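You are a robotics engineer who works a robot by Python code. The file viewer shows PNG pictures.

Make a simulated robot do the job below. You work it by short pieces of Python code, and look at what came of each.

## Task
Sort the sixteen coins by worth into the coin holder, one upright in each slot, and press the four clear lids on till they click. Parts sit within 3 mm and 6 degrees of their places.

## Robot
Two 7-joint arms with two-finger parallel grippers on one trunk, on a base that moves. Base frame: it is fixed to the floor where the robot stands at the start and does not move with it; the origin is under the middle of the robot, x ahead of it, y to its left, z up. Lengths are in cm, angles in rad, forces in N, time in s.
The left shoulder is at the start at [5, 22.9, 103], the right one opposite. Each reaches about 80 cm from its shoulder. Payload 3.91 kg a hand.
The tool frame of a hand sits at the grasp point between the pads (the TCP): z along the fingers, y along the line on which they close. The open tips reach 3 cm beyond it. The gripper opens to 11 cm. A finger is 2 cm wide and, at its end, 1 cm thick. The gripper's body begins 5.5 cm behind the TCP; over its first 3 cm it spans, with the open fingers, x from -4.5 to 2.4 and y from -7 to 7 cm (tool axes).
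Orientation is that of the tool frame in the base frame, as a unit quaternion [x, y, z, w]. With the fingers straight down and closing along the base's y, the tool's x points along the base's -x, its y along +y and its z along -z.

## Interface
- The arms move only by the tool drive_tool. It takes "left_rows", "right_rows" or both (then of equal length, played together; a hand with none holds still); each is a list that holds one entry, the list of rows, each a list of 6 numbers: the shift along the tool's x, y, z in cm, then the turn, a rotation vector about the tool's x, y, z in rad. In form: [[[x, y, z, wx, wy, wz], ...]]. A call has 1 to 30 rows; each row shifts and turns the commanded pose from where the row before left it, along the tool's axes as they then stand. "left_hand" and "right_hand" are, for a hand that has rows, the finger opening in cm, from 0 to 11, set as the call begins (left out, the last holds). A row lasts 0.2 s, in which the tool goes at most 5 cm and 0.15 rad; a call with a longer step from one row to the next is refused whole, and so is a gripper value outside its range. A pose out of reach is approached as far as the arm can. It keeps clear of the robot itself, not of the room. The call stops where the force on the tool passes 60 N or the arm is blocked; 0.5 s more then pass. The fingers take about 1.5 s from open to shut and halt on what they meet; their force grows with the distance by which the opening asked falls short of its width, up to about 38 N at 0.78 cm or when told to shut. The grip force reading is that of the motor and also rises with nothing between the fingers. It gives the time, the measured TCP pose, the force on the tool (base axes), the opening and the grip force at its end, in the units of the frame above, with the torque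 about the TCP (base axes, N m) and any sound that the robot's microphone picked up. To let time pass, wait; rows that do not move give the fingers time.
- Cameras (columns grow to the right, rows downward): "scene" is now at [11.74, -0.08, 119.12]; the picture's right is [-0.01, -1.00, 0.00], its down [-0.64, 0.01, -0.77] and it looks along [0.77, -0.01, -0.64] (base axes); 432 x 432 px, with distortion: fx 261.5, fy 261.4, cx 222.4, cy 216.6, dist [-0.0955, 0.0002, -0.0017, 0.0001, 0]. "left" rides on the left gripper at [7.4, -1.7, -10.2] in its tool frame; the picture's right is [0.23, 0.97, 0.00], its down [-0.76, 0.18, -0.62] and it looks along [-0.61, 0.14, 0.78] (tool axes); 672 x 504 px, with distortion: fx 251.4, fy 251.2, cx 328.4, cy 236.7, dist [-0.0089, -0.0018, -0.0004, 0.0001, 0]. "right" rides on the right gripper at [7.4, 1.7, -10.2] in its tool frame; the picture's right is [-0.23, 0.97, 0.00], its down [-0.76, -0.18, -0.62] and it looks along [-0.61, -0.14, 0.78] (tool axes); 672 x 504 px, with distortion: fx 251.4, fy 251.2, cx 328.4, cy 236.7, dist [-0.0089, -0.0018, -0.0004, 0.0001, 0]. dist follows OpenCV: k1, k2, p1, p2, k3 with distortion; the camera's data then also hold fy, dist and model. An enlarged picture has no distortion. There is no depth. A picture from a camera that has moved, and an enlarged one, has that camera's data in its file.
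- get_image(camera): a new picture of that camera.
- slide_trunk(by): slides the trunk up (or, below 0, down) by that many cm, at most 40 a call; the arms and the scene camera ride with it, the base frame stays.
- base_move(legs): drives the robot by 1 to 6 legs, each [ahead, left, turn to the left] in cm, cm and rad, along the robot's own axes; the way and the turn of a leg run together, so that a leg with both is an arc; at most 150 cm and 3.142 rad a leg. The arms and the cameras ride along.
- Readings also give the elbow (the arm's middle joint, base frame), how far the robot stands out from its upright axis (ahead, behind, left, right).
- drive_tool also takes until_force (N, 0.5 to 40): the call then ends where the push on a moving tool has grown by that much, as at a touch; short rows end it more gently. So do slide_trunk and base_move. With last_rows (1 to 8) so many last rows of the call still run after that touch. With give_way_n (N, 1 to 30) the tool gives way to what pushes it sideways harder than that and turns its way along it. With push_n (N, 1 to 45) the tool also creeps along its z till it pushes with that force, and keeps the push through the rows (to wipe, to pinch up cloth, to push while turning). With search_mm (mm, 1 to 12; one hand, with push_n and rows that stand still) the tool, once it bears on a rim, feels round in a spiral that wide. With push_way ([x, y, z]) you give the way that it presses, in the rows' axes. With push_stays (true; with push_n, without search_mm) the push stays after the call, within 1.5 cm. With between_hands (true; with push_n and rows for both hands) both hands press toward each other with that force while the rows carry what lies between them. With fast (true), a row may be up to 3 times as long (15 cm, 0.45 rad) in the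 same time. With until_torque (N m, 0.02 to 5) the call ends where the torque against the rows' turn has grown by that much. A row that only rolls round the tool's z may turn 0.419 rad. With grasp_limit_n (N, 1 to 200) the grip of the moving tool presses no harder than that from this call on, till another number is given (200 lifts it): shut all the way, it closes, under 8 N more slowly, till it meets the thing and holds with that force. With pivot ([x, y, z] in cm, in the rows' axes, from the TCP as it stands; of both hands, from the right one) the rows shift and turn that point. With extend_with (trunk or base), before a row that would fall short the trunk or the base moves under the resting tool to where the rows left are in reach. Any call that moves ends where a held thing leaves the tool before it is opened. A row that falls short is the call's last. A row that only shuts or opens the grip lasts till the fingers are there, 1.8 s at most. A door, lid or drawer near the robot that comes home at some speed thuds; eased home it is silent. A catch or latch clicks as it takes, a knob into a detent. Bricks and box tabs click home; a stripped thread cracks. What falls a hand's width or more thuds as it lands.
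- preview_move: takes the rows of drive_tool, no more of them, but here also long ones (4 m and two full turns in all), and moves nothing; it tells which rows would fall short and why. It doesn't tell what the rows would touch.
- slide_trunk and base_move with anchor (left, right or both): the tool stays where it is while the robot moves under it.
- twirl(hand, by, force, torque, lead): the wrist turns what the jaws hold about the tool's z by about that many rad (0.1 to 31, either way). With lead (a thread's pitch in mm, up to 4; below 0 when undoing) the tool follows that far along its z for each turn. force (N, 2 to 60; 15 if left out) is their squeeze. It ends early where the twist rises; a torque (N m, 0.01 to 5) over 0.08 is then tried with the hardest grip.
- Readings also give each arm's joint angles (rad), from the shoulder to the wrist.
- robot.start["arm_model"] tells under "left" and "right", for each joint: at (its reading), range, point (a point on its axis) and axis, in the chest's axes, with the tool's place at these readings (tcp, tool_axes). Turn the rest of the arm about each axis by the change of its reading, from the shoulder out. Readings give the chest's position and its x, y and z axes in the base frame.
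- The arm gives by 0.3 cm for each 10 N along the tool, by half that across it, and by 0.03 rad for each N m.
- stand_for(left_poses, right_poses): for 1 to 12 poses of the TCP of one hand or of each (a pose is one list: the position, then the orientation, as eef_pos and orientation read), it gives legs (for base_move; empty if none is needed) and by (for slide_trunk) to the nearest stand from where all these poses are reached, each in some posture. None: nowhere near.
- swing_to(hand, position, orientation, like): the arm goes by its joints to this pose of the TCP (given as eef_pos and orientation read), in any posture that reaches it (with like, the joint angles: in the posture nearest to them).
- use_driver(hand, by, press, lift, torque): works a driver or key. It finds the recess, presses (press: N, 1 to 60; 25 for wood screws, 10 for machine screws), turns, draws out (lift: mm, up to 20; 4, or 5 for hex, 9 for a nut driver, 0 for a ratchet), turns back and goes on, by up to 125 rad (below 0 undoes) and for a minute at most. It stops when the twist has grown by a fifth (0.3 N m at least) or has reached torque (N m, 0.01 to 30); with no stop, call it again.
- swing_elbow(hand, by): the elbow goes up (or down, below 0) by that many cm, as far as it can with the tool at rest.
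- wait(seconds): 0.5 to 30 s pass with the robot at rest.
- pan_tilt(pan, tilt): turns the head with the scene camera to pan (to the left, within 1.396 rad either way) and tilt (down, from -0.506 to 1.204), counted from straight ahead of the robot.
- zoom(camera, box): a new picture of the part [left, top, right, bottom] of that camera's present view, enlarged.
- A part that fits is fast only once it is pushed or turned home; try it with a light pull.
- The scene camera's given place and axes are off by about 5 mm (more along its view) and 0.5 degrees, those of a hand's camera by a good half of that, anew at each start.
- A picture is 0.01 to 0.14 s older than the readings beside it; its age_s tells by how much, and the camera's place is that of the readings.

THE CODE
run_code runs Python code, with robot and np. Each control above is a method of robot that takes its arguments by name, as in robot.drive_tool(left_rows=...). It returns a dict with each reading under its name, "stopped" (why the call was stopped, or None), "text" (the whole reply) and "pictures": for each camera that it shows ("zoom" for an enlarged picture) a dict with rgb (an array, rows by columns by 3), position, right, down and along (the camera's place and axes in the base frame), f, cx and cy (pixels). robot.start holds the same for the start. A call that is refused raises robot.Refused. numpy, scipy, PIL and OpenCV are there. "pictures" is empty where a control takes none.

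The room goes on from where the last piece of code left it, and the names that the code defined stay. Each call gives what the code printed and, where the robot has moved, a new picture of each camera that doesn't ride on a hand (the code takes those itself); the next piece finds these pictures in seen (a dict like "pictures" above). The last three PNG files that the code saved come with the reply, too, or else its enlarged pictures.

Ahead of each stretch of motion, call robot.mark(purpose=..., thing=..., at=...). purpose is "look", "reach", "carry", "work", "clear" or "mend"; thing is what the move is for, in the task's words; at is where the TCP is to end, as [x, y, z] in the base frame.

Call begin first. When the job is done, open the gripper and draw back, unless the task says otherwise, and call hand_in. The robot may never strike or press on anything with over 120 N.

Request:
begin()

```text
The code runs in /workdir/runs/start0.
t: 0.0
left_eef_pos: [47.07, 17.18, 104.04]
left_orientation: [0.0, 1.0, 0.0, 0.0]
left_force: [-0.3, 0.3, -0.1]
left_moment: [-0.01, -0.02, 0.03]
left_finger_gap: 11.0
left_grasp_force: 0.1
left_joint angles: [1.81, 0.597, -1.267, 1.522, 1.766, -2.011, 1.0]
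left_elbow: [30.82, 38.69, 109.93]
right_eef_pos: [36.99, -19.25, 102.31]
right_orientation: [0.0, 1.0, 0.0, 0.0]
right_force: [0.2, -0.2, -0.8]
right_moment: [0.03, -0.03, -0.01]
right_finger_gap: 10.98
right_grasp_force: 0.1
right_joint angles: [1.754, 0.819, -1.159, 1.974, -1.213, 2.011, -1.88]
right_elbow: [26.98, -44.48, 108.05]
trunk travel left (down, up): [-25.0, 25.3]
robot x, y, heading: [0.2, 0.09, -0.002]
stands out: [51.8, 29.5, 45.8, 51.1]
chest position: [-0.0, -0.02, 103.05]
chest axes: [[1.0, 0.0, 0.0], [0.0, 1.0, 0.0], [0.0, 0.0, 1.0]]
head pan, tilt: [-0.009, 0.688]
at 0 s; pictures: scene
```

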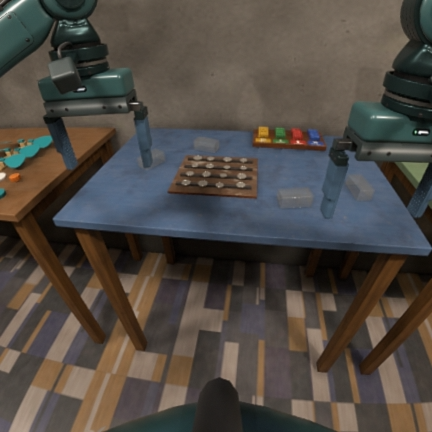

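```python
from PIL import Image
import json
print(robot.start.keys())
print(robot.start['arm_model'])
def save(p,name,scale=1):
    im=Image.fromarray(np.asarray(p['rgb']).astype(np.uint8))
    if scale!=1: im=im.resize((int(im.width*scale),int(im.height*scale)),Image.LANCZOS)
    im.save(name)
z1=robot.zoom(camera='scene',box=[160,130,270,210])
print(z1.keys()); print({k:v for k,v in z1['pictures']['zoom'].items() if k!='rgb'}, z1['pictures']['zoom']['rgb'].shape)
save(z1['pictures']['zoom'],'a.png')
z2=robot.zoom(camera='scene',box=[245,105,335,165])
save(z2['pictures']['zoom'],'b.png')
z3=robot.zoom(camera='scene',box=[100,90,400,270])
save(z3['pictures']['zoom'],'c.png')
```

```text
dict_keys(['stopped', 'text', 't', 'left_eef_pos', 'left_orientation', 'left_force', 'left_moment', 'left_finger_gap', 'left_grasp_force', 'left_joint angles', 'left_elbow', 'right_eef_pos', 'right_orientation', 'right_force', 'right_moment', 'right_finger_gap', 'right_grasp_force', 'right_joint angles', 'right_elbow', 'trunk travel left (down, up)', 'robot x, y, heading', 'stands out', 'chest position', 'chest axes', 'head pan, tilt', 'pictures', 'arm_model'])
{'left': {'at': [1.80921, 0.5962, -1.26781, 1.52158, 1.7661, -2.0101, 1.00007], 'range': [[-1.15192, 2.96706], [-0.40143, 2.56563], [-2.56563, 2.56563], [0.03491, 2.51327], [-2.86234, 2.86234], [-2.00713, 2.00713], [-3.00197, 3.00197]], 'point': [[5.0, 16.46, 0.0], [5.0, 22.9, 0.0], [12.48, 28.12, 1.82], [30.83, 38.73, 6.89], [37.09, 32.62, 11.32], [47.07, 17.09, 20.01], [47.06, 17.09, 14.51]], 'axis': [[0.0, -1.0, 0.0], [-0.2361, 0.0, 0.9717], [-0.804, -0.5616, -0.1954], [0.3882, -0.2469, -0.8879], [-0.4894, 0.7612, -0.4256], [-0.8414, -0.5404, 0.001], [0.0006, 0.0009, 1.0]], 'slides': [False, False, False, False, False, False, False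], 'tcp': [47.06, 17.08, 1.01], 'tool_axes': [[-1.0, -0.0003, 0.0006], [-0.0003, 1.0, -0.0009], [-0.0006, -0.0009, -1.0]]}, 'right': {'at': [1.75475, 0.81891, -1.15942, 1.97414, -1.21265, 2.00992, -1.87885], 'range': [[-1.15192, 2.96706], [-0.40143, 2.56563], [-2.56563, 2.56563], [0.03491, 2.51327], [-2.86234, 2.86234], [-2.00713, 2.00713], [-3.00197, 3.00197]], 'point': [[5.0, -16.46, 0.0], [5.0, -22.9, 0.0], [11.24, -29.69, 1.16], [26.99, -44.29, 4.9], [31.32, -36.86, 9.62], [36.92, -19.27, 18.29], [36.92, -19.27, 12.79]], 'axis': [[0.0, -1.0, 0.0], [0.1829, 0.0, -0.9831], [0.6715, -0.7304, 0.1249], [-0.4548, -0.2731, 0.8477], [0.2746, 0.8625, 0.4251], [-0.9529, 0.3033, 0.0001], [-0.0001, 0.0, -1.0]], 'slides': [False, False, False, False, False, False, False], 'tcp': [36.92, -19.27, -0.71], 'tool_axes': [[-1.0, 0.0, 0.0001], [0.0, 1.0, 0.0], [-0.0001, 0.0, -1.0]]}}
dict_keys(['stopped', 'text', '3.87 times; it has an f, cx and cy of its own', 'pictures'])
{'position': array([ 1.1740e+01, -8.0000e-02,  1.1912e+02]), 'right': array([-0.0093, -1.    ,  0.    ]), 'down': array([-0.6353,  0.0059, -0.7722]), 'along': array([ 0.7722, -0.0072, -0.6353]), 'f': 1012.8, 'cx': 245.3, 'cy': 398.9, 'age_s': 0.107} (432, 432, 3)
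at 0 s; pictures: a.png, b.png, c.png
```

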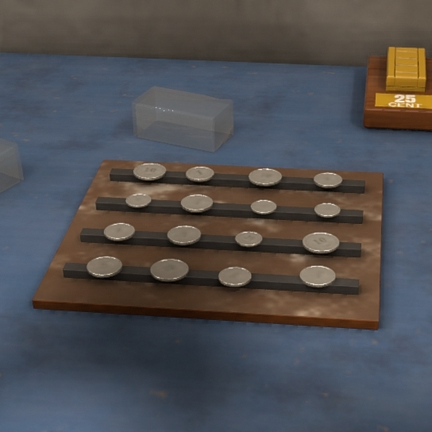

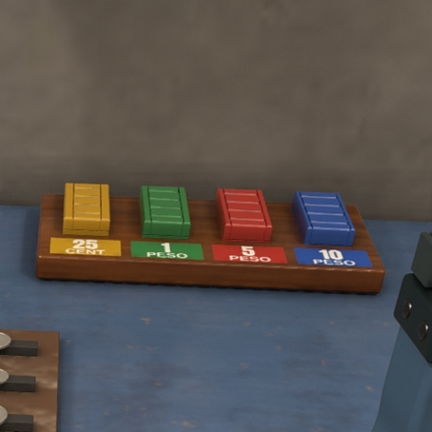

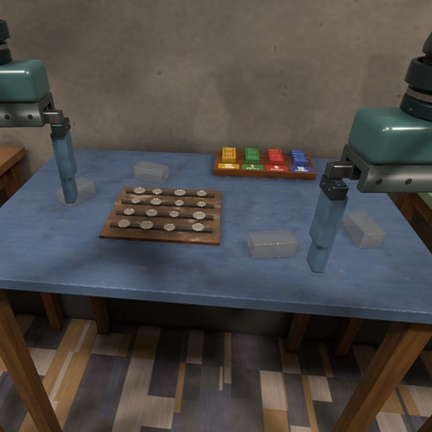

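```python
L0=robot.get_image(camera='left')['pictures']['left']
R0=robot.get_image(camera='right')['pictures']['right']
S0=robot.get_image(camera='scene')['pictures']['scene']
for p in (L0,R0,S0): print({k:v for k,v in p.items() if k!='rgb'})
save(L0,'a.png',1.5);save(R0,'b.png',1.5);save(S0,'c.png',2)
```

```text
{'position': array([ 39.72,  15.59, 114.18]), 'right': array([-0.2278,  0.9737, -0.001 ]), 'down': array([0.7613, 0.1787, 0.6232]), 'along': array([ 0.607 ,  0.1412, -0.7821]), 'f': 251.4, 'cx': 328.4, 'cy': 236.7, 'fy': 251.2, 'dist': array([-0.0089, -0.0018, -0.0004,  0.0001,  0.    ]), 'model': 'radial', 'age_s': 0.086}
{'position': array([ 29.47, -17.67, 112.51]), 'right': array([ 2.272e-01,  9.738e-01, -2.000e-04]), 'down': array([ 0.7614, -0.1774,  0.6236]), 'along': array([ 0.6072, -0.1418, -0.7817]), 'f': 251.4, 'cx': 328.4, 'cy': 236.7, 'fy': 251.2, 'dist': array([-0.0089, -0.0018, -0.0004,  0.0001,  0.    ]), 'model': 'radial', 'age_s': 0.106}
{'position': array([ 1.1740e+01, -8.0000e-02,  1.1912e+02]), 'right': array([-0.0093, -1.    ,  0.    ]), 'down': array([-0.6353,  0.0059, -0.7722]), 'along': array([ 0.7722, -0.0072, -0.6353]), 'f': 261.5, 'cx': 222.4, 'cy': 216.6, 'fy': 261.4, 'dist': array([-0.0955,  0.0002, -0.0017,  0.0001,  0.    ]), 'model': 'radial', 'age_s': 0.107}
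at 0 s; pictures: a.png, b.png, c.png
```

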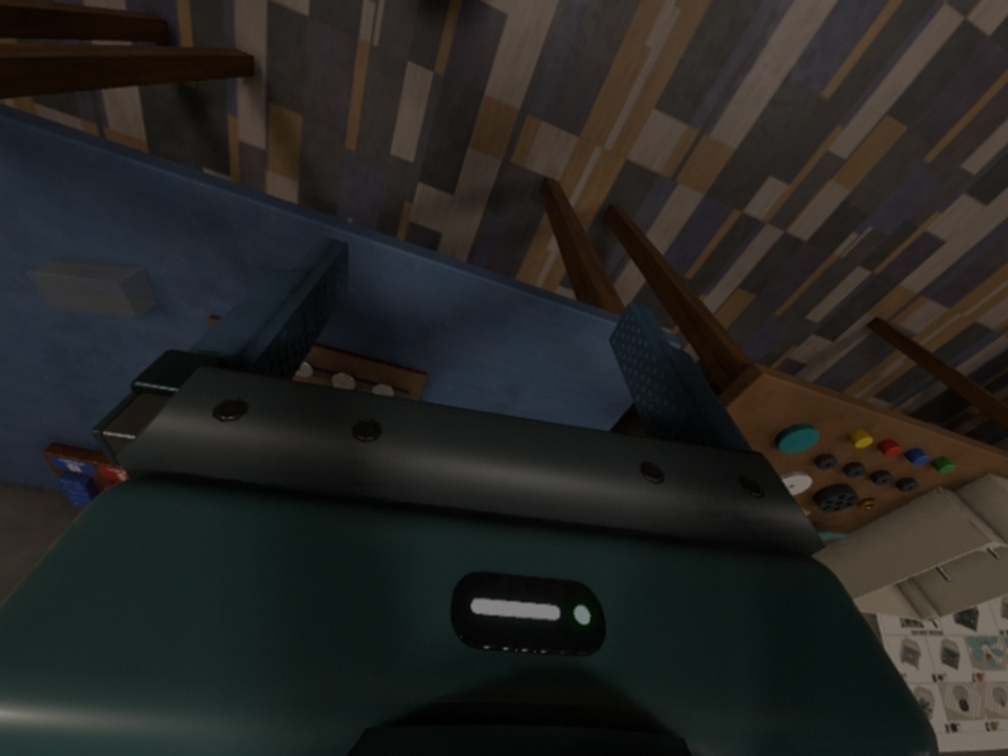

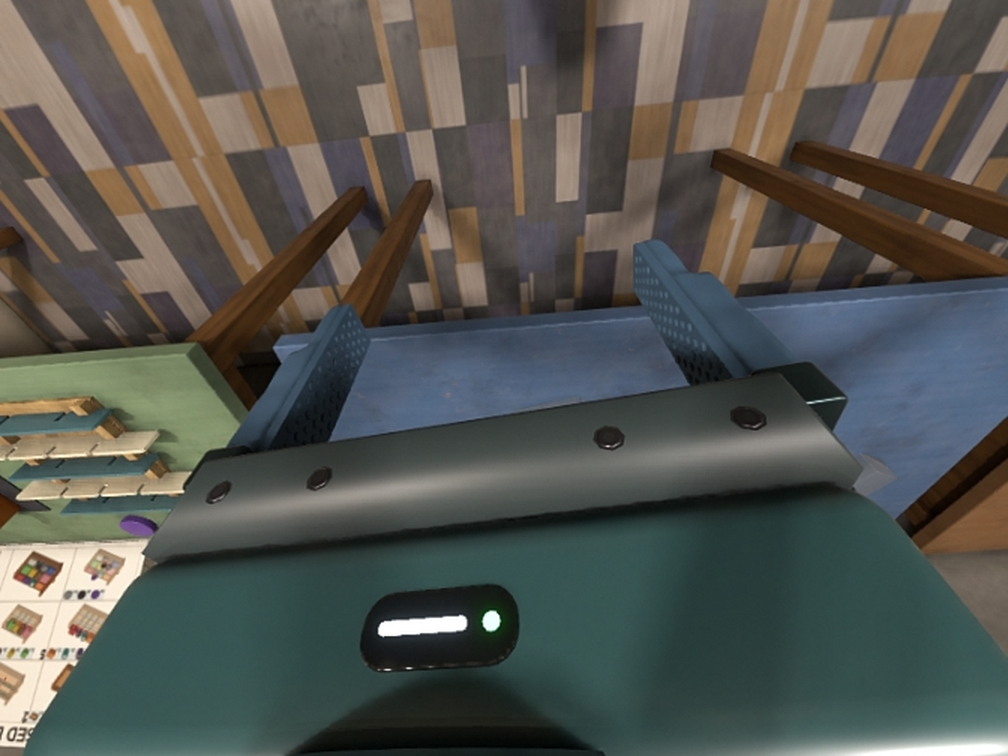

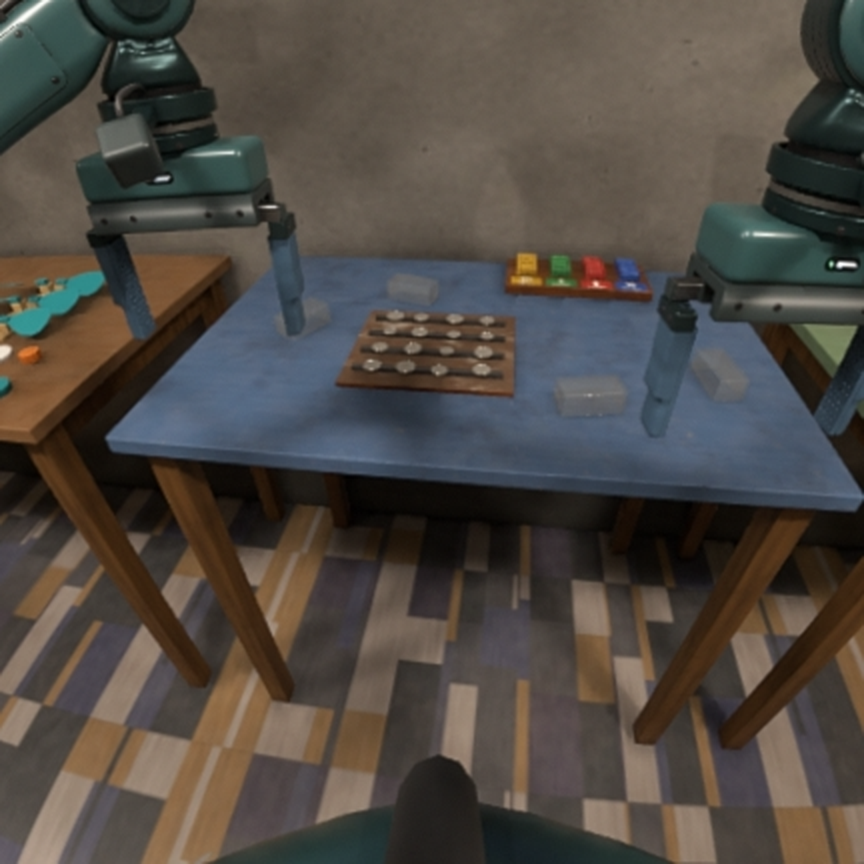

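```python
import cv2
from scipy.spatial.transform import Rotation as Rot
def ray(p,u,v):
    K=np.array([[p['f'],0,p['cx']],[0,p.get('fy',p['f']),p['cy']],[0,0,1.]])
    d=np.asarray(p.get('dist',np.zeros(5)),float)
    xy=cv2.undistortPointsIter(np.array([[[u,v]]],float),K,d,None,None,(3,100,1e-10))[0,0]
    r=np.asarray(p['right'])*xy[0]+np.asarray(p['down'])*xy[1]+np.asarray(p['along'])
    return np.asarray(p['position'],float), r/np.linalg.norm(r)
def onz(p,u,v,z):
    o,r=ray(p,u,v); return o+r*(z-o[2])/r[2]
def proj(p,X):
    X=np.atleast_2d(np.asarray(X,float))-np.asarray(p['position'])
    R=np.array([p['right'],p['down'],p['along']])
    c=np.linalg.solve(R.T,X.T).T
    K=np.array([[p['f'],0,p['cx']],[0,p.get('fy',p['f']),p['cy']],[0,0,1.]])
    d=np.asarray(p.get('dist',np.zeros(5)),float)
    return cv2.projectPoints(c,np.zeros(3),np.zeros(3),K,d)[0][:,0]
def tri(*obs):
    A=np.zeros((3,3));b=np.zeros(3);rs=[]
    for p,u,v in obs:
        o,r=ray(p,u,v);M=np.eye(3)-np.outer(r,r);A+=M;b+=M@o;rs.append((o,M))
    X=np.linalg.solve(A,b)
    return X,[float(np.linalg.norm(M@(X-o))) for o,M in rs]
def zoom(cam,box):
    return robot.zoom(camera=cam,box=[int(round(b)) for b in box])['pictures']['zoom']
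def grid(p,name,scale=2,step=50,gain=1.0,pts=None):
    from PIL import ImageDraw
    a=np.clip(np.asarray(p['rgb']).astype(float)*gain,0,255).astype(np.uint8)
    im=Image.fromarray(a); im=im.resize((int(im.width*scale),int(im.height*scale)),Image.BICUBIC)
    d=ImageDraw.Draw(im)
    if step:
      for x in range(0,a.shape[1],step):
        d.line([((x+.5)*scale,0),((x+.5)*scale,8)],fill=(255,255,0)); d.text(((x+.5)*scale+2,8),str(x),fill=(255,255,0))
        for y in range(0,a.shape[0],step):
            d.ellipse([(x+.5)*scale-1,(y+.5)*scale-1,(x+.5)*scale+1,(y+.5)*scale+1],fill=(255,255,0))
      for y in range(0,a.shape[0],step):
        d.line([(0,(y+.5)*scale),(8,(y+.5)*scale)],fill=(255,255,0)); d.text((10,(y+.5)*scale-4),str(y),fill=(255,255,0))
    if pts is not None:
        for (x,y) in proj(p,pts):
            X,Y=(x+.5)*scale,(y+.5)*scale
            d.line([X-4,Y,X+4,Y],fill=(255,0,0));d.line([X,Y-4,X,Y+4],fill=(255,0,0))
    im.save(name)
# floor/leg checks and table height
print(tri((S0,168,192.5),(L0,284.5,249.5)))
print(tri((S0,257,196),(L0,139.5,211)))
print(tri((S0,429.5,249),(R0,183,231)))
zl=zoom('left',[0,150,300,350]); grid(zl,'a.png',1.5,gain=2)
print(zl['rgb'].shape)
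zs=zoom('scene',[160,130,270,210]); grid(zs,'b.png',2)
```

```text
(array([73.00910961, 14.67328119, 77.69491828]), [0.06145944437930187, 0.061459444379303015])
(array([68.74698103, -9.80303736, 79.21396555]), [0.029242454870700044, 0.02924245487070915])
(array([ 49.35939053, -47.93485802,  78.0765104 ]), [0.1513370256424585, 0.1513370256424454])
(506, 672, 3)
at 0 s; pictures: a.png, b.png
```

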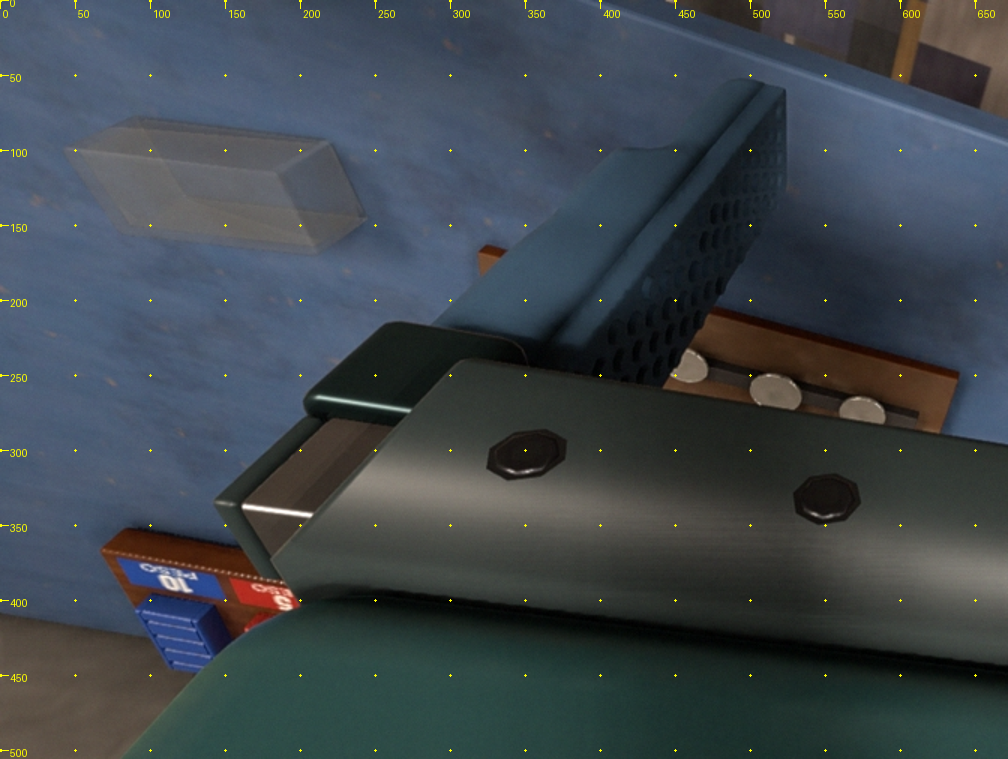

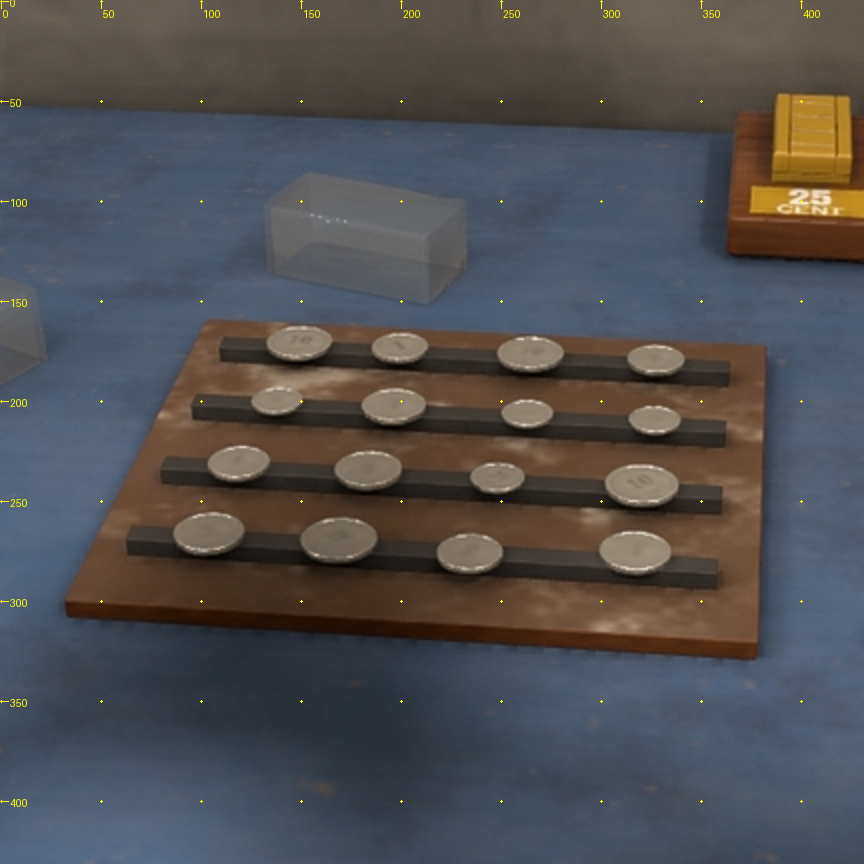

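```python
za=zoom('scene',[305,150,375,220]); grid(za,'a.png',2)
zb=zoom('right',[400,140,540,270]); grid(zb,'b.png',1.5)
zc=zoom('scene',[252,108,324,180]); grid(zc,'c.png',2)
for n,(u,v) in dict(FL=(53.5,218),FR=(431,250),BL=(140,128),trayFL=(168,192.5),trayFR=(257,197),trayBL=(187,155),trayBR=(258,158),holdFL=(253,147),holdFR=(326,150)).items():
    print(n,onz(S0,u,v,77.5).round(1))
for n,(u,v) in dict(legFL=(141,349),legFR=(324,371)).items():
    print(n,onz(S0,u,v,0).round(1))
```

```text
FL [62.1 43.4 77.5]
FR [ 49.6 -48.6  77.5]
BL [124.1  35.2  77.5]
trayFL [73.2 14.8 77.5]
trayFR [ 70.8 -10.2  77.5]
trayBL [96.8 11.7 77.5]
trayBR [ 94.2 -13.2  77.5]
holdFL [103.2 -12.4  77.5]
holdFR [101.1 -39.7  77.5]
legFL [62.  36.4  0. ]
legFR [ 51.2 -44.2   0. ]
at 0 s; pictures: a.png, b.png, c.png
```

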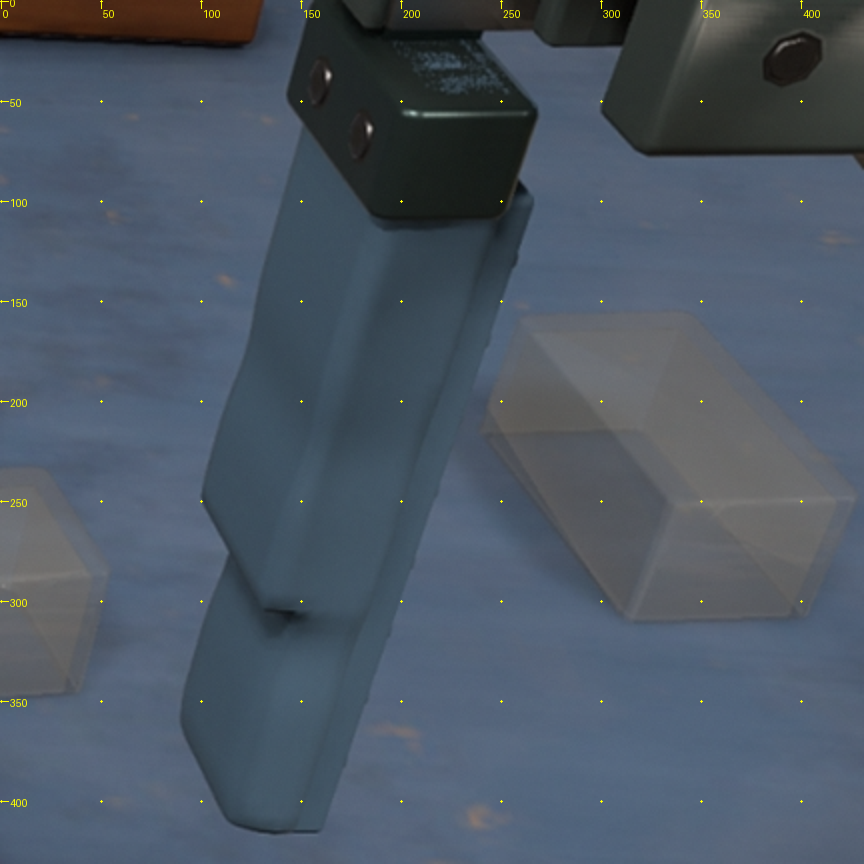

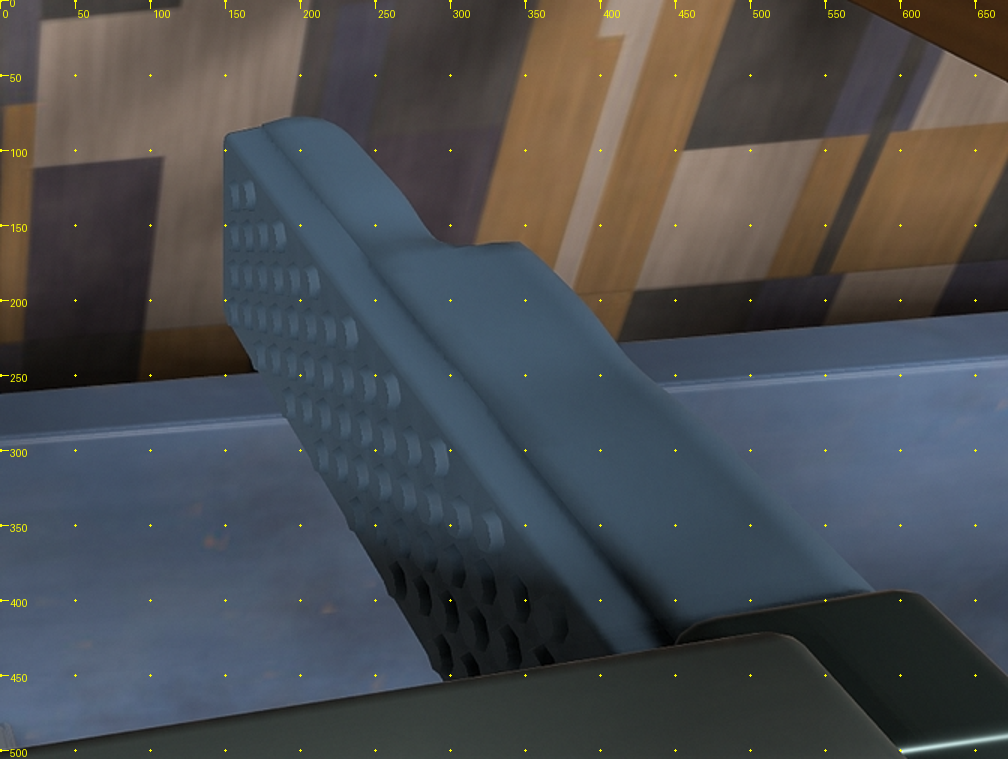

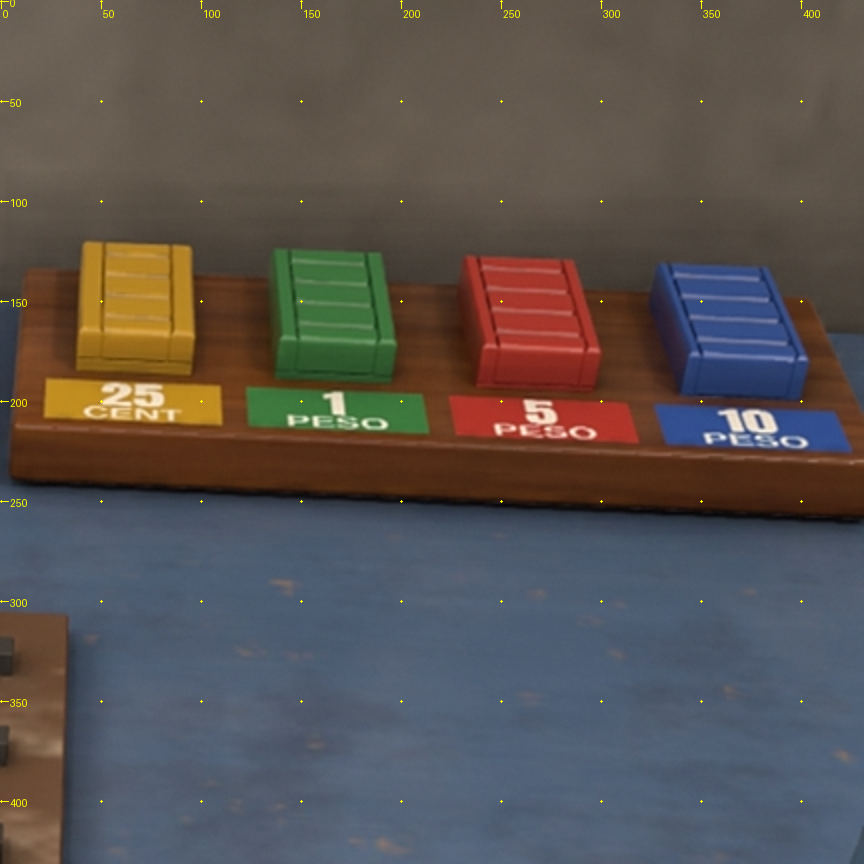

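```python
def Rm(x,z):
    x=np.array(x,float);z=np.array(z,float);z/=np.linalg.norm(z);x=x-z*(x@z);x/=np.linalg.norm(x)
    return np.column_stack([x,np.cross(z,x),z])
def Rz(a): return Rot.from_rotvec([0,0,a]).as_matrix()
def quat(R): return Rot.from_matrix(R).as_quat().tolist()
def Rpick(th,yaw,s=1): return Rz(yaw)@Rm([0,-s*np.cos(th),-np.sin(th)],[0,s*np.sin(th),-np.cos(th)])
def Rplace(th,yaw): return Rz(yaw)@Rm([np.sin(th),0,np.cos(th)],[np.cos(th),0,-np.sin(th)])
th=np.radians(30);yaw=-0.09
poses=[]
for P in [(76,11,80),(74,-7,80),(93,9,80),(91,-10,80)]:
    R=Rpick(th,yaw);poses.append(list(np.array(P)-2.7*R[:,2])+quat(R))
for P in [(106,-15,82),(113,-16,82),(104,-37,82),(111,-38,82)]:
    R=Rplace(th,yaw);poses.append(list(np.array(P)-2.7*R[:,2])+quat(R))
print(robot.stand_for(right_poses=poses))
Rd=Rm([-1,0,0],[0,0,-1])
for x in [95,100,105,110,115,120]:
    print(x,robot.stand_for(right_poses=[[x,-22,84]+quat(Rd)])['text'])
for x in [100,105,110,115]:
    print(x,robot.stand_for(right_poses=[[x,-22,84]+quat(Rd)],left_poses=[[x,22,84]+quat(Rd)])['text'])
```

```text
{'stopped': None, 'text': 'legs: [[37.5, 7.5, 0.0], [0.0, 0.0, 0.262]]\nby: 0.0', 'legs': [[37.5, 7.5, 0.0], [0.0, 0.0, 0.262]], 'by': 0.0, 'pictures': {}}
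95 legs: [[37.5, 7.5, 0.0], [0.0, 0.0, 0.262]]
by: 0.0
100 legs: [[30.0, -7.5, 0.0], [0.0, 0.0, 1.047]]
by: 0.0
105 legs: [[37.5, 7.5, 0.0], [0.0, 0.0, 1.047]]
by: -10.0
110 legs: [[37.5, 7.5, 0.0], [0.0, 0.0, 1.047]]
by: -10.0
115 legs: None
by: None
120 legs: None
by: None
100 legs: [[37.5, 0.0, 0.0]]
by: 0.0
105 legs: None
by: None
110 legs: None
by: None
115 legs: None
by: None
at 0 s; pictures: scene
```

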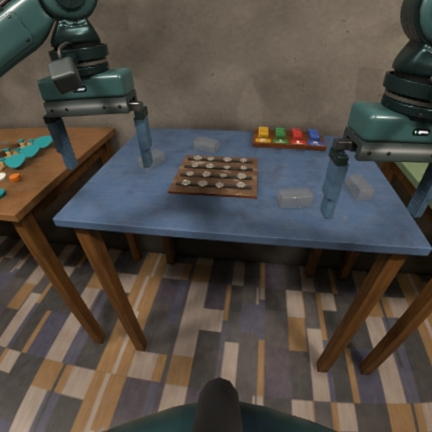

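```python
from scipy.optimize import least_squares
AM=robot.start['arm_model']
def fk(q,arm='right',full=False):
    m=AM[arm];R=np.eye(3);t=np.zeros(3);pts=[]
    for i in range(7):
        a=np.array(m['axis'][i]);a=a/np.linalg.norm(a);p=np.array(m['point'][i])
        pts.append(R@p+t)
        Ri=Rot.from_rotvec(a*(q[i]-m['at'][i])).as_matrix()
        t=t+R@(p-Ri@p);R=R@Ri
    P=R@np.array(m['tcp'])+t;T=R@np.array(m['tool_axes']).T
    return (P,T,pts) if full else (P,T)
def ik(P,R,base,q0,arm='right',w=0.3):
    bx,by,h,cz=base
    Pc=Rz(-h)@(np.array(P)-[bx,by,cz]);Rc=Rz(-h)@R
    rg=np.array(AM[arm]['range']);mid=rg.mean(1);hw=(rg[:,1]-rg[:,0])/2
    def f(q):
        p,T=fk(q,arm)
        return np.r_[(p-Pc),30*Rot.from_matrix(T.T@Rc).as_rotvec(),w*0.3*(q-q0),w*((q-mid)/hw)**4]
    s=least_squares(f,np.clip(q0,rg[:,0]+1e-3,rg[:,1]-1e-3),bounds=(rg[:,0],rg[:,1]))
    return s.x,np.linalg.norm(s.fun[:6])
q0=np.array(robot.start['right_joint angles'])
np.set_printoptions(precision=2,suppress=True,linewidth=160)
for base in [(37,3,0.26,103),(37,0,0.45,103),(37,0,0.45,110)]:
  print(base)
  for s in (1,-1):
    q=q0
    for P in [(74,-7,80),(93,9,80)]:
        R=Rpick(th,yaw,s);q,e=ik(np.array(P)-2.7*R[:,2],R,base,q);print('pick',s,P,q,round(e,2))
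    for P in [(113,-16,82),(104,-37,82),(111,-38,82)]:
        R=Rplace(th,yaw);q,e=ik(np.array(P)-2.7*R[:,2],R,base,q);print('place',P,q,round(e,2),'elbow z',round(fk(q,full=True)[2][3][2]+base[3]))
```

```text
(37, 3, 0.26, 103)
pick 1 (74, -7, 80) [ 2.27  1.15 -2.57  2.49 -1.81  0.67 -3.  ] 3.92
pick 1 (93, 9, 80) [ 1.94  0.55 -2.25  1.79 -1.57  0.51 -3.  ] 7.3
place (113, -16, 82) [ 1.71  0.41 -2.57  1.44 -2.86  1.08 -3.  ] 29.12 elbow z 105
place (104, -37, 82) [ 1.57  0.65 -2.57  1.54 -2.86  1.42 -3.  ] 35.25 elbow z 101
place (111, -38, 82) [ 1.21  0.56 -2.57  0.03 -2.86 -0.2  -3.  ] 30.32 elbow z 92
pick -1 (74, -7, 80) [ 1.9   0.49 -2.08  2.05 -1.34  1.65  0.22] 0.0
pick -1 (93, 9, 80) [ 1.61 -0.17 -1.99  0.55 -1.45  1.84 -0.55] 0.01
place (113, -16, 82) [ 1.45  0.9  -1.72  1.48 -2.72  0.91  1.48] 0.01 elbow z 100
place (104, -37, 82) [ 1.13  1.52 -1.43  1.73 -2.69  0.57  1.28] 0.01 elbow z 102
place (111, -38, 82) [ 1.05  1.31 -1.24  1.4  -2.47  0.52  0.96] 0.0 elbow z 99
(37, 0, 0.45, 103)
pick 1 (74, -7, 80) [ 2.29  1.39 -2.57  2.51 -1.8   0.83 -3.  ] 3.67
pick 1 (93, 9, 80) [ 1.98  0.76 -2.28  1.86 -1.57  0.57 -3.  ] 5.34
place (113, -16, 82) [ 1.64  0.57 -2.57  1.53 -2.86  1.3  -3.  ] 29.14 elbow z 103
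place (104, -37, 82) [ 1.44  0.81 -2.57  1.7  -2.86  1.71 -3.  ] 34.41 elbow z 99
place (111, -38, 82) [ 1.04  0.7  -2.57  0.03 -2.86 -0.02 -3.  ] 29.4 elbow z 89
pick -1 (74, -7, 80) [ 1.89  0.65 -2.07  2.15 -1.32  1.67  0.36] 0.0
pick -1 (93, 9, 80) [ 1.7   0.08 -2.07  0.84 -1.32  1.79 -0.36] 0.01
place (113, -16, 82) [ 1.44  1.15 -1.72  1.66 -2.76  1.    1.56] 0.01 elbow z 101
place (104, -37, 82) [ 1.57  1.81 -1.9   1.88 -2.78  0.61  1.37] 0.01 elbow z 102
place (111, -38, 82) [ 1.31  1.61 -1.65  1.58 -2.65  0.5   1.3 ] 0.01 elbow z 103
(37, 0, 0.45, 110)
pick 1 (74, -7, 80) [ 2.    1.45 -2.57  2.48 -2.1   0.68 -3.  ] 1.7
pick 1 (93, 9, 80) [ 1.94  0.62 -2.51  1.77 -1.57  0.29 -3.  ] 4.35
place (113, -16, 82) [ 1.49  0.53 -2.57  1.36 -2.86  1.21 -3.  ] 26.84 elbow z 106
place (104, -37, 82) [ 1.26  0.75 -2.57  1.36 -2.86  1.45 -3.  ] 31.28 elbow z 101
place (111, -38, 82) [ 0.9   0.64 -2.57  0.03 -2.86  0.16 -3.  ] 26.23 elbow z 93
pick -1 (74, -7, 80) [ 1.64  0.65 -2.05  2.08 -1.53  1.65  0.39] 0.0
pick -1 (93, 9, 80) [ 1.52  0.06 -1.99  0.75 -1.47  1.74 -0.36] 0.01
place (113, -16, 82) [ 1.66  1.   -2.28  1.55 -2.86  0.88  1.98] 0.06 elbow z 110
place (104, -37, 82) [ 2.23  1.88 -2.57  1.79 -2.86  0.57  1.27] 1.23 elbow z 103
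place (111, -38, 82) [-0.17  1.11  0.13  1.48 -2.68  0.58  0.79] 0.01 elbow z 96
at 0 s; pictures: none, as the robot has not moved
```

```python
rng=np.random.default_rng(0)
rg=np.array(AM['right']['range'])
def slerp_path(P0,R0,P1,R1,n):
    rv=Rot.from_matrix(R0.T@R1).as_rotvec()
    return [(P0+(P1-P0)*k/n,R0@Rot.from_rotvec(rv*k/n).as_matrix()) for k in range(1,n+1)]
def follow(path,base,q,arm='right'):
    rg=np.array(AM[arm]['range']);me=0;mm=9;tot=0
    for P,R in path:
        q2,e=ik(P,R,base,q,arm);tot+=np.abs(q2-q);q=q2;me=max(me,e);mm=min(mm,np.min(np.minimum(q-rg[:,0],rg[:,1]-q)))
    return q,me,mm,tot
for base in [(37,0,0.35,105)]:
  for thd in (30,45):
   for s in (1,-1):
    t_=np.radians(thd)
    R=Rpick(t_,yaw,s);P=np.array((84,1,80.))-2.7*R[:,2]
    R1=Rplace(t_,yaw);P1=np.array((109,-26,84.))-2.7*R1[:,2]
    for sg in [(-1.2,2,-2),(-1.2,1,2),(1.5,-1,0),(1.5,-1,-2),(1.5,-1,2)]:
        q,e=ik(P,R,base,np.r_[1.3,0.6,-1.2,1.6,sg])
        if e>0.3: continue
        q1,me,mm,tot=follow(slerp_path(P,R,P1,R1,10),base,q)
        print(thd,s,q,'->',q1,round(me,2),round(mm,2),tot.sum().round(1))
```

```text
30 1 [ 0.75  0.89 -0.78  2.03 -1.84  1.35  2.9 ] -> [ 1.22  1.3  -1.47  1.75 -2.78  0.88  1.42] 0.01 0.08 5.6
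30 1 [ 1.16  1.04 -1.29  2.03  1.44 -1.08 -0.19] -> [ 1.12  1.3  -1.36  1.75  0.36 -0.89 -1.75] 0.0 0.52 4.9
30 1 [ 1.12  1.03 -1.24  2.03  1.43 -1.1  -0.19] -> [ 1.12  1.3  -1.36  1.75  0.36 -0.89 -1.75] 0.0 0.52 5.0
30 1 [ 1.19  1.04 -1.33  2.03  1.45 -1.06 -0.18] -> [ 1.12  1.3  -1.36  1.75  0.36 -0.89 -1.75] 0.0 0.52 4.9
30 -1 [ 1.77  0.27 -2.06  1.47 -1.33  1.69 -0.02] -> [ 1.15  1.3  -1.39  1.75 -2.78  0.89  1.4 ] 0.01 0.08 6.6
30 -1 [ 1.77  0.27 -2.06  1.47 -1.33  1.69 -0.02] -> [ 1.15  1.3  -1.39  1.75 -2.78  0.89  1.4 ] 0.01 0.08 6.6
30 -1 [ 2.    0.08 -2.43  1.47  2.14 -1.42  3.  ] -> [ 1.92  1.23 -2.57  1.7   2.86  0.67  2.3 ] 13.66 0.0 6.2
45 1 [ 1.03  1.17 -1.27  2.06 -1.57  0.74  2.75] -> [ 1.4   1.25 -1.53  1.63 -2.31  0.97  1.07] 0.0 0.45 4.5
45 1 [ 0.97  1.16 -1.2   2.06  1.55 -0.77 -0.39] -> [ 1.32  1.25 -1.43  1.63  0.82 -0.99 -2.09] 0.0 0.52 4.5
45 1 [ 0.96  1.16 -1.19  2.06  1.55 -0.77 -0.39] -> [ 1.32  1.25 -1.43  1.63  0.82 -0.99 -2.09] 0.0 0.52 4.5
45 1 [ 0.97  1.16 -1.2   2.06  1.55 -0.76 -0.39] -> [ 1.32  1.25 -1.43  1.63  0.82 -0.99 -2.09] 0.0 0.52 4.5
45 -1 [ 1.75  0.06 -2.21  1.25 -1.23  1.84 -0.09] -> [ 1.4   1.25 -1.53  1.63 -2.31  0.97  1.07] 0.0 0.26 6.0
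45 -1 [ 1.75  0.06 -2.2   1.25 -1.24  1.84 -0.09] -> [ 1.4   1.25 -1.53  1.63 -2.31  0.97  1.07] 0.0 0.26 5.9
45 -1 [ 1.83 -0.02 -2.36  1.25  2.05 -1.74  3.  ] -> [ 1.96  1.04 -2.57  1.14  2.38 -0.31  3.  ] 12.91 0.0 3.8
45 -1 [ 1.83 -0.02 -2.36  1.25  2.05 -1.74  3.  ] -> [ 1.96  1.04 -2.57  1.14  2.38 -0.31  3.  ] 12.91 0.0 3.8
at 0 s; pictures: none, as the robot has not moved
```

```python
S0z={'tray':zs,'holder':zc}
robot.mark(purpose='reach',thing='coins and coin holder',at=[77,-4,102])
r=robot.base_move(legs=[[36,-2,0.35]])
print(r['text'])
r=robot.pan_tilt(pan=-0.52,tilt=0.72)
print(r['text'])
```

```text
t: 2.5
left_eef_pos: [72.83, 36.49, 103.99]
left_orientation: [-0.176, 0.984, 0.0, 0.0]
left_force: [0.2, 0.4, 0.8]
left_moment: [-0.01, -0.03, 0.04]
left_finger_gap: 11.0
left_grasp_force: 0.1
left_joint angles: [1.81, 0.597, -1.267, 1.522, 1.766, -2.011, 1.0]
left_elbow: [50.25, 51.25, 109.83]
right_eef_pos: [76.08, -0.87, 102.26]
right_orientation: [-0.177, 0.984, 0.0, 0.0]
right_force: [0.0, 0.9, 0.7]
right_moment: [-0.02, 0.01, -0.01]
right_finger_gap: 10.98
right_grasp_force: 0.2
right_joint angles: [1.754, 0.819, -1.159, 1.974, -1.213, 2.011, -1.878]
right_elbow: [75.65, -27.91, 108.0]
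trunk travel left (down, up): [-25.0, 25.3]
robot x, y, heading: [34.92, 3.96, 0.351]
stands out: [51.8, 29.5, 45.8, 51.1]
chest position: [34.77, 4.11, 102.98]
chest axes: [[0.9374, 0.3482, -0.0002], [-0.3482, 0.9374, 0.0], [0.0001, 0.0001, 1.0]]
head pan, tilt: [-0.009, 0.688]
t: 3.9
left_eef_pos: [72.87, 36.5, 104.0]
left_orientation: [-0.176, 0.984, -0.001, 0.0]
left_force: [-0.1, 0.1, 0.3]
left_moment: [0.03, 0.01, 0.01]
left_finger_gap: 11.0
left_grasp_force: 0.1
left_joint angles: [1.81, 0.597, -1.267, 1.522, 1.766, -2.011, 1.0]
left_elbow: [50.24, 51.25, 109.99]
right_eef_pos: [76.12, -0.86, 102.26]
right_orientation: [-0.177, 0.984, 0.0, 0.0]
right_force: [-0.5, -0.3, 0.0]
right_moment: [0.01, 0.02, -0.03]
right_finger_gap: 10.98
right_grasp_force: 0.0
right_joint angles: [1.754, 0.819, -1.159, 1.974, -1.213, 2.011, -1.88]
right_elbow: [75.42, -27.74, 107.85]
trunk travel left (down, up): [-25.0, 25.3]
robot x, y, heading: [34.97, 3.97, 0.351]
stands out: [51.8, 29.5, 45.8, 51.1]
chest position: [34.81, 4.11, 102.98]
chest axes: [[0.9374, 0.3484, 0.0], [-0.3484, 0.9374, 0.0], [0.0, 0.0, 1.0]]
head pan, tilt: [-0.52, 0.719]
at 4 s; pictures: scene
```

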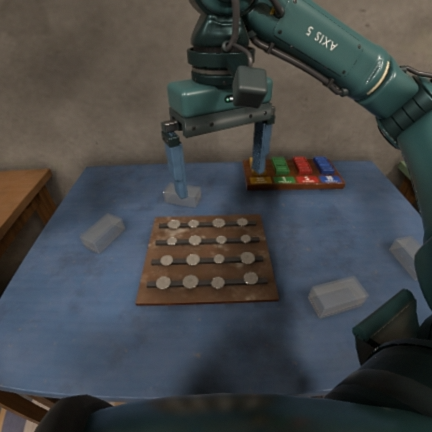

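```python
S1=robot.get_image(camera='scene')['pictures']['scene']
print({k:v for k,v in S1.items() if k!='rgb'})
T1=zoom('scene',[130,185,285,340]); grid(T1,'a.png',2.3)
T1a=zoom('scene',[138,240,210,312]); grid(T1a,'b.png',2.3)
T1b=zoom('scene',[205,240,283,318]); grid(T1b,'c.png',2.3)
```

```text
{'position': array([ 46.08,   3.78, 118.84]), 'right': array([-0.16, -0.99,  0.  ]), 'down': array([-0.65,  0.11, -0.75]), 'along': array([ 0.74, -0.12, -0.66]), 'f': 261.5, 'cx': 222.4, 'cy': 216.6, 'fy': 261.4, 'dist': array([-0.1,  0. , -0. ,  0. ,  0. ]), 'model': 'radial', 'age_s': 0.084}
at 4 s; pictures: a.png, b.png, c.png
```

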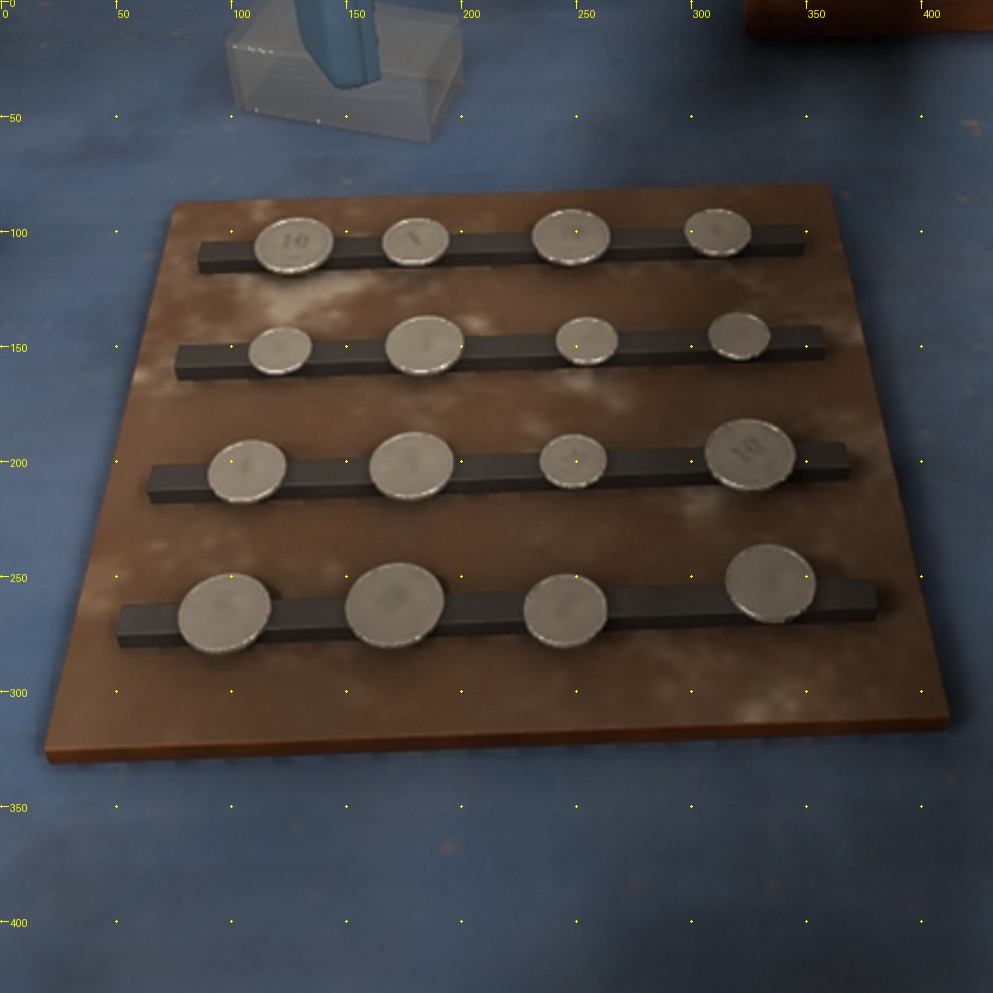

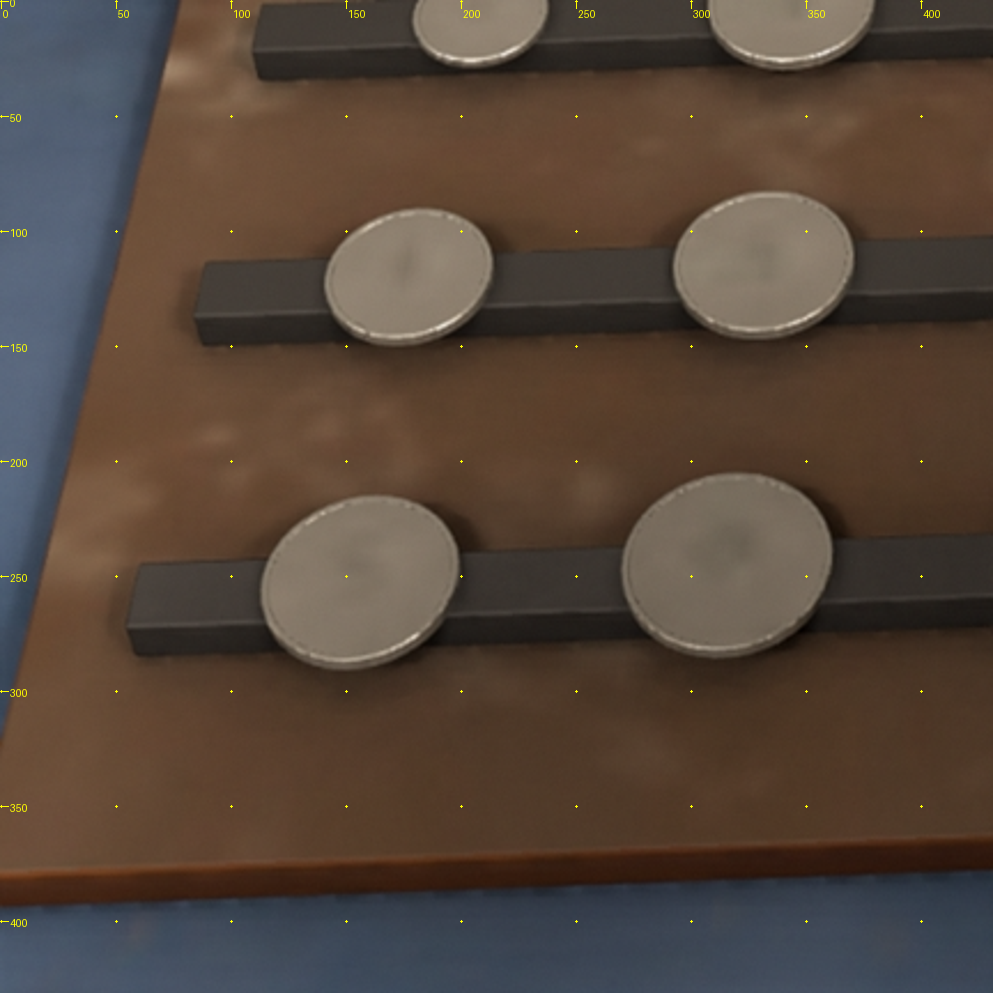

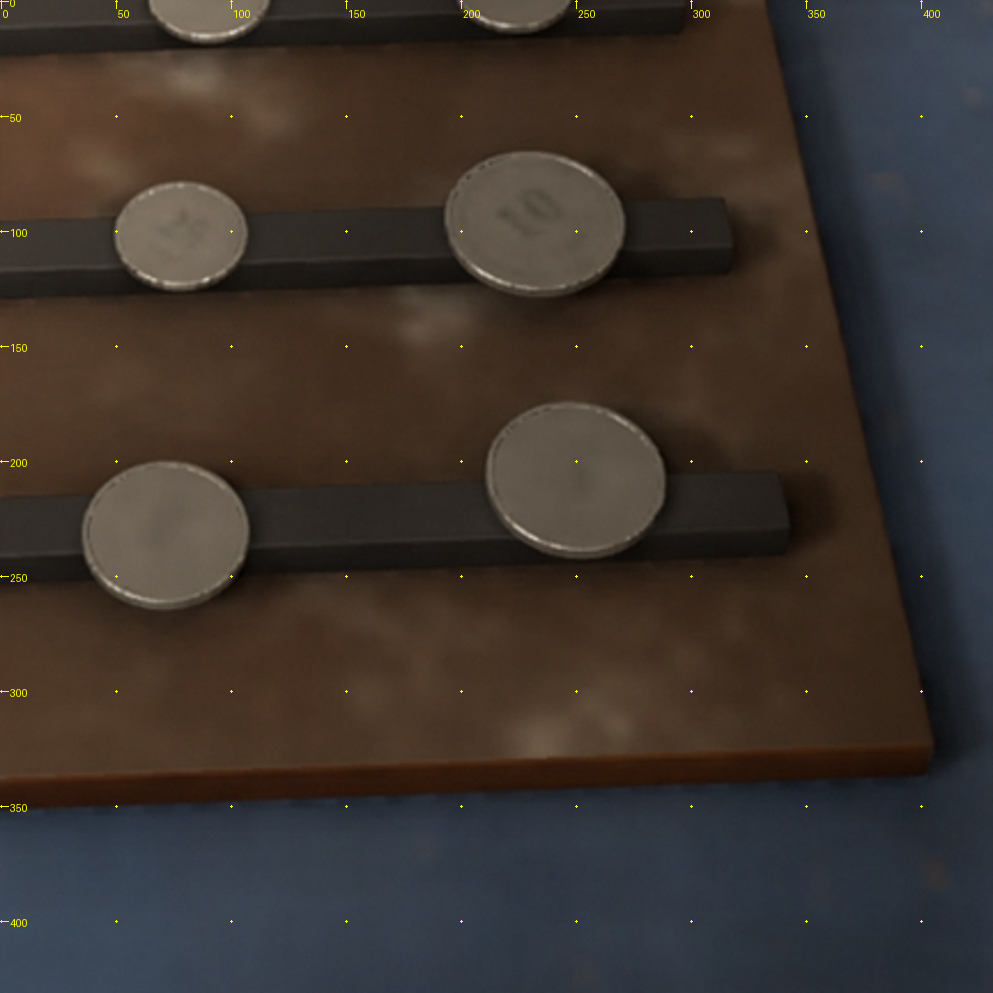

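```python
k=2.3
def px(x,y,k=2.3): return (x/k-0.5,y/k-0.5)
c0={'FL':(66,602),'FR':(757,642),'BL':(207,321),'BR':(767,346),'r1L':(126,540),'r1R':(718,574),'r4L':(220,350),'r4R':(730,373)}
c1={'FL':(44,751),'FR':(950,717),'BL':(174,203),'BR':(829,184),'r1L':(117,633),'r1R':(878,606),'r4L':(198,257),'r4R':(805,241)}
for n in c0:
    X,e=tri((zs,*px(*c0[n],2)),(T1,*px(*c1[n])));print(n,X,np.round(e,2))
R1=robot.get_image(camera='right')['pictures']['right']
grid(R1,'a.png',1.5)
# rail cross-section
for z in (79.3,):
    a=onz(T1a,*px(138,564),z);b=onz(T1a,*px(127,626),z);print('rail width',np.linalg.norm(a-b),a,b)
    o,r=ray(T1a,*px(133,657));t=((b-o)[:2]@r[:2])/(r[:2]@r[:2]);print('rail height',z-(o+t*r)[2])
    b=onz(T1b,*px(933,744),78.5);o,r=ray(T1b,*px(926,775));t=((b-o)[:2]@r[:2])/(r[:2]@r[:2]);print('tray thick',78.5-(o+t*r)[2])
```

```text
FL [70.78 14.35 79.57] [0.14 0.14]
FR [67.67 -9.49 79.85] [0.05 0.05]
BL [92.98 11.67 79.25] [0.14 0.14]
BR [ 89.8  -12.37  79.52] [0.07 0.07]
r1L [73.7  12.53 80.24] [0.1 0.1]
r1R [71.03 -8.45 80.38] [0.06 0.06]
r4L [89.39 10.69 79.69] [0.11 0.11]
r4R [ 86.25 -10.43  80.14] [0.05 0.05]
rail width 0.9643390085934248 [75.28 12.76 79.3 ] [74.32 12.85 79.3 ]
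rail height 0.6798408590373555
tray thick 0.7918695769874375
at 4 s; pictures: a.png
```

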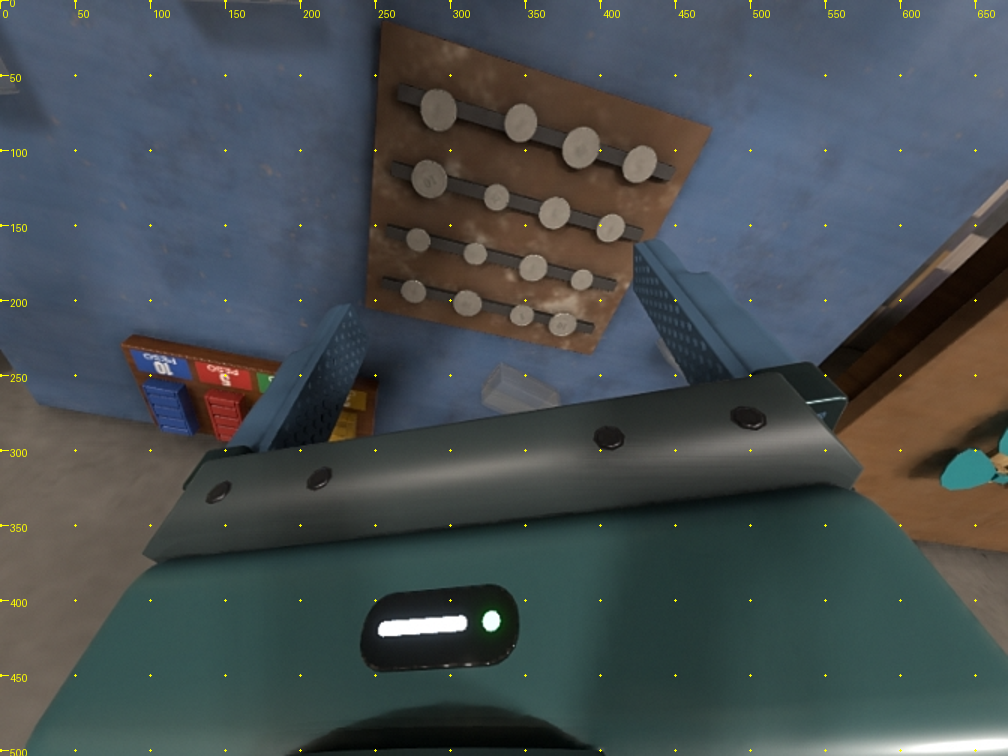

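```python
Q=[zoom('right',b) for b in ([250,45,385,146],[345,70,480,171],[245,135,380,236],[320,145,455,246])]
def contrast(p,name,scale=1.5,lo=60,hi=190):
    a=np.asarray(p['rgb']).astype(float); a=np.clip((a-lo)/(hi-lo)*255,0,255)
    return Image.fromarray(a.astype(np.uint8))
W=Image.new('RGB',(1344,1010))
for i,p in enumerate(Q): W.paste(contrast(p,''),((i%2)*672,(i//2)*505))
W.save('a.png')
RT=zoom('right',[200,5,520,245]); grid(RT,'b.png',1.8)
RH=zoom('right',[70,205,190,295]); grid(RH,'c.png',1.8)
```

```text
at 4 s; pictures: a.png, b.png, c.png
```

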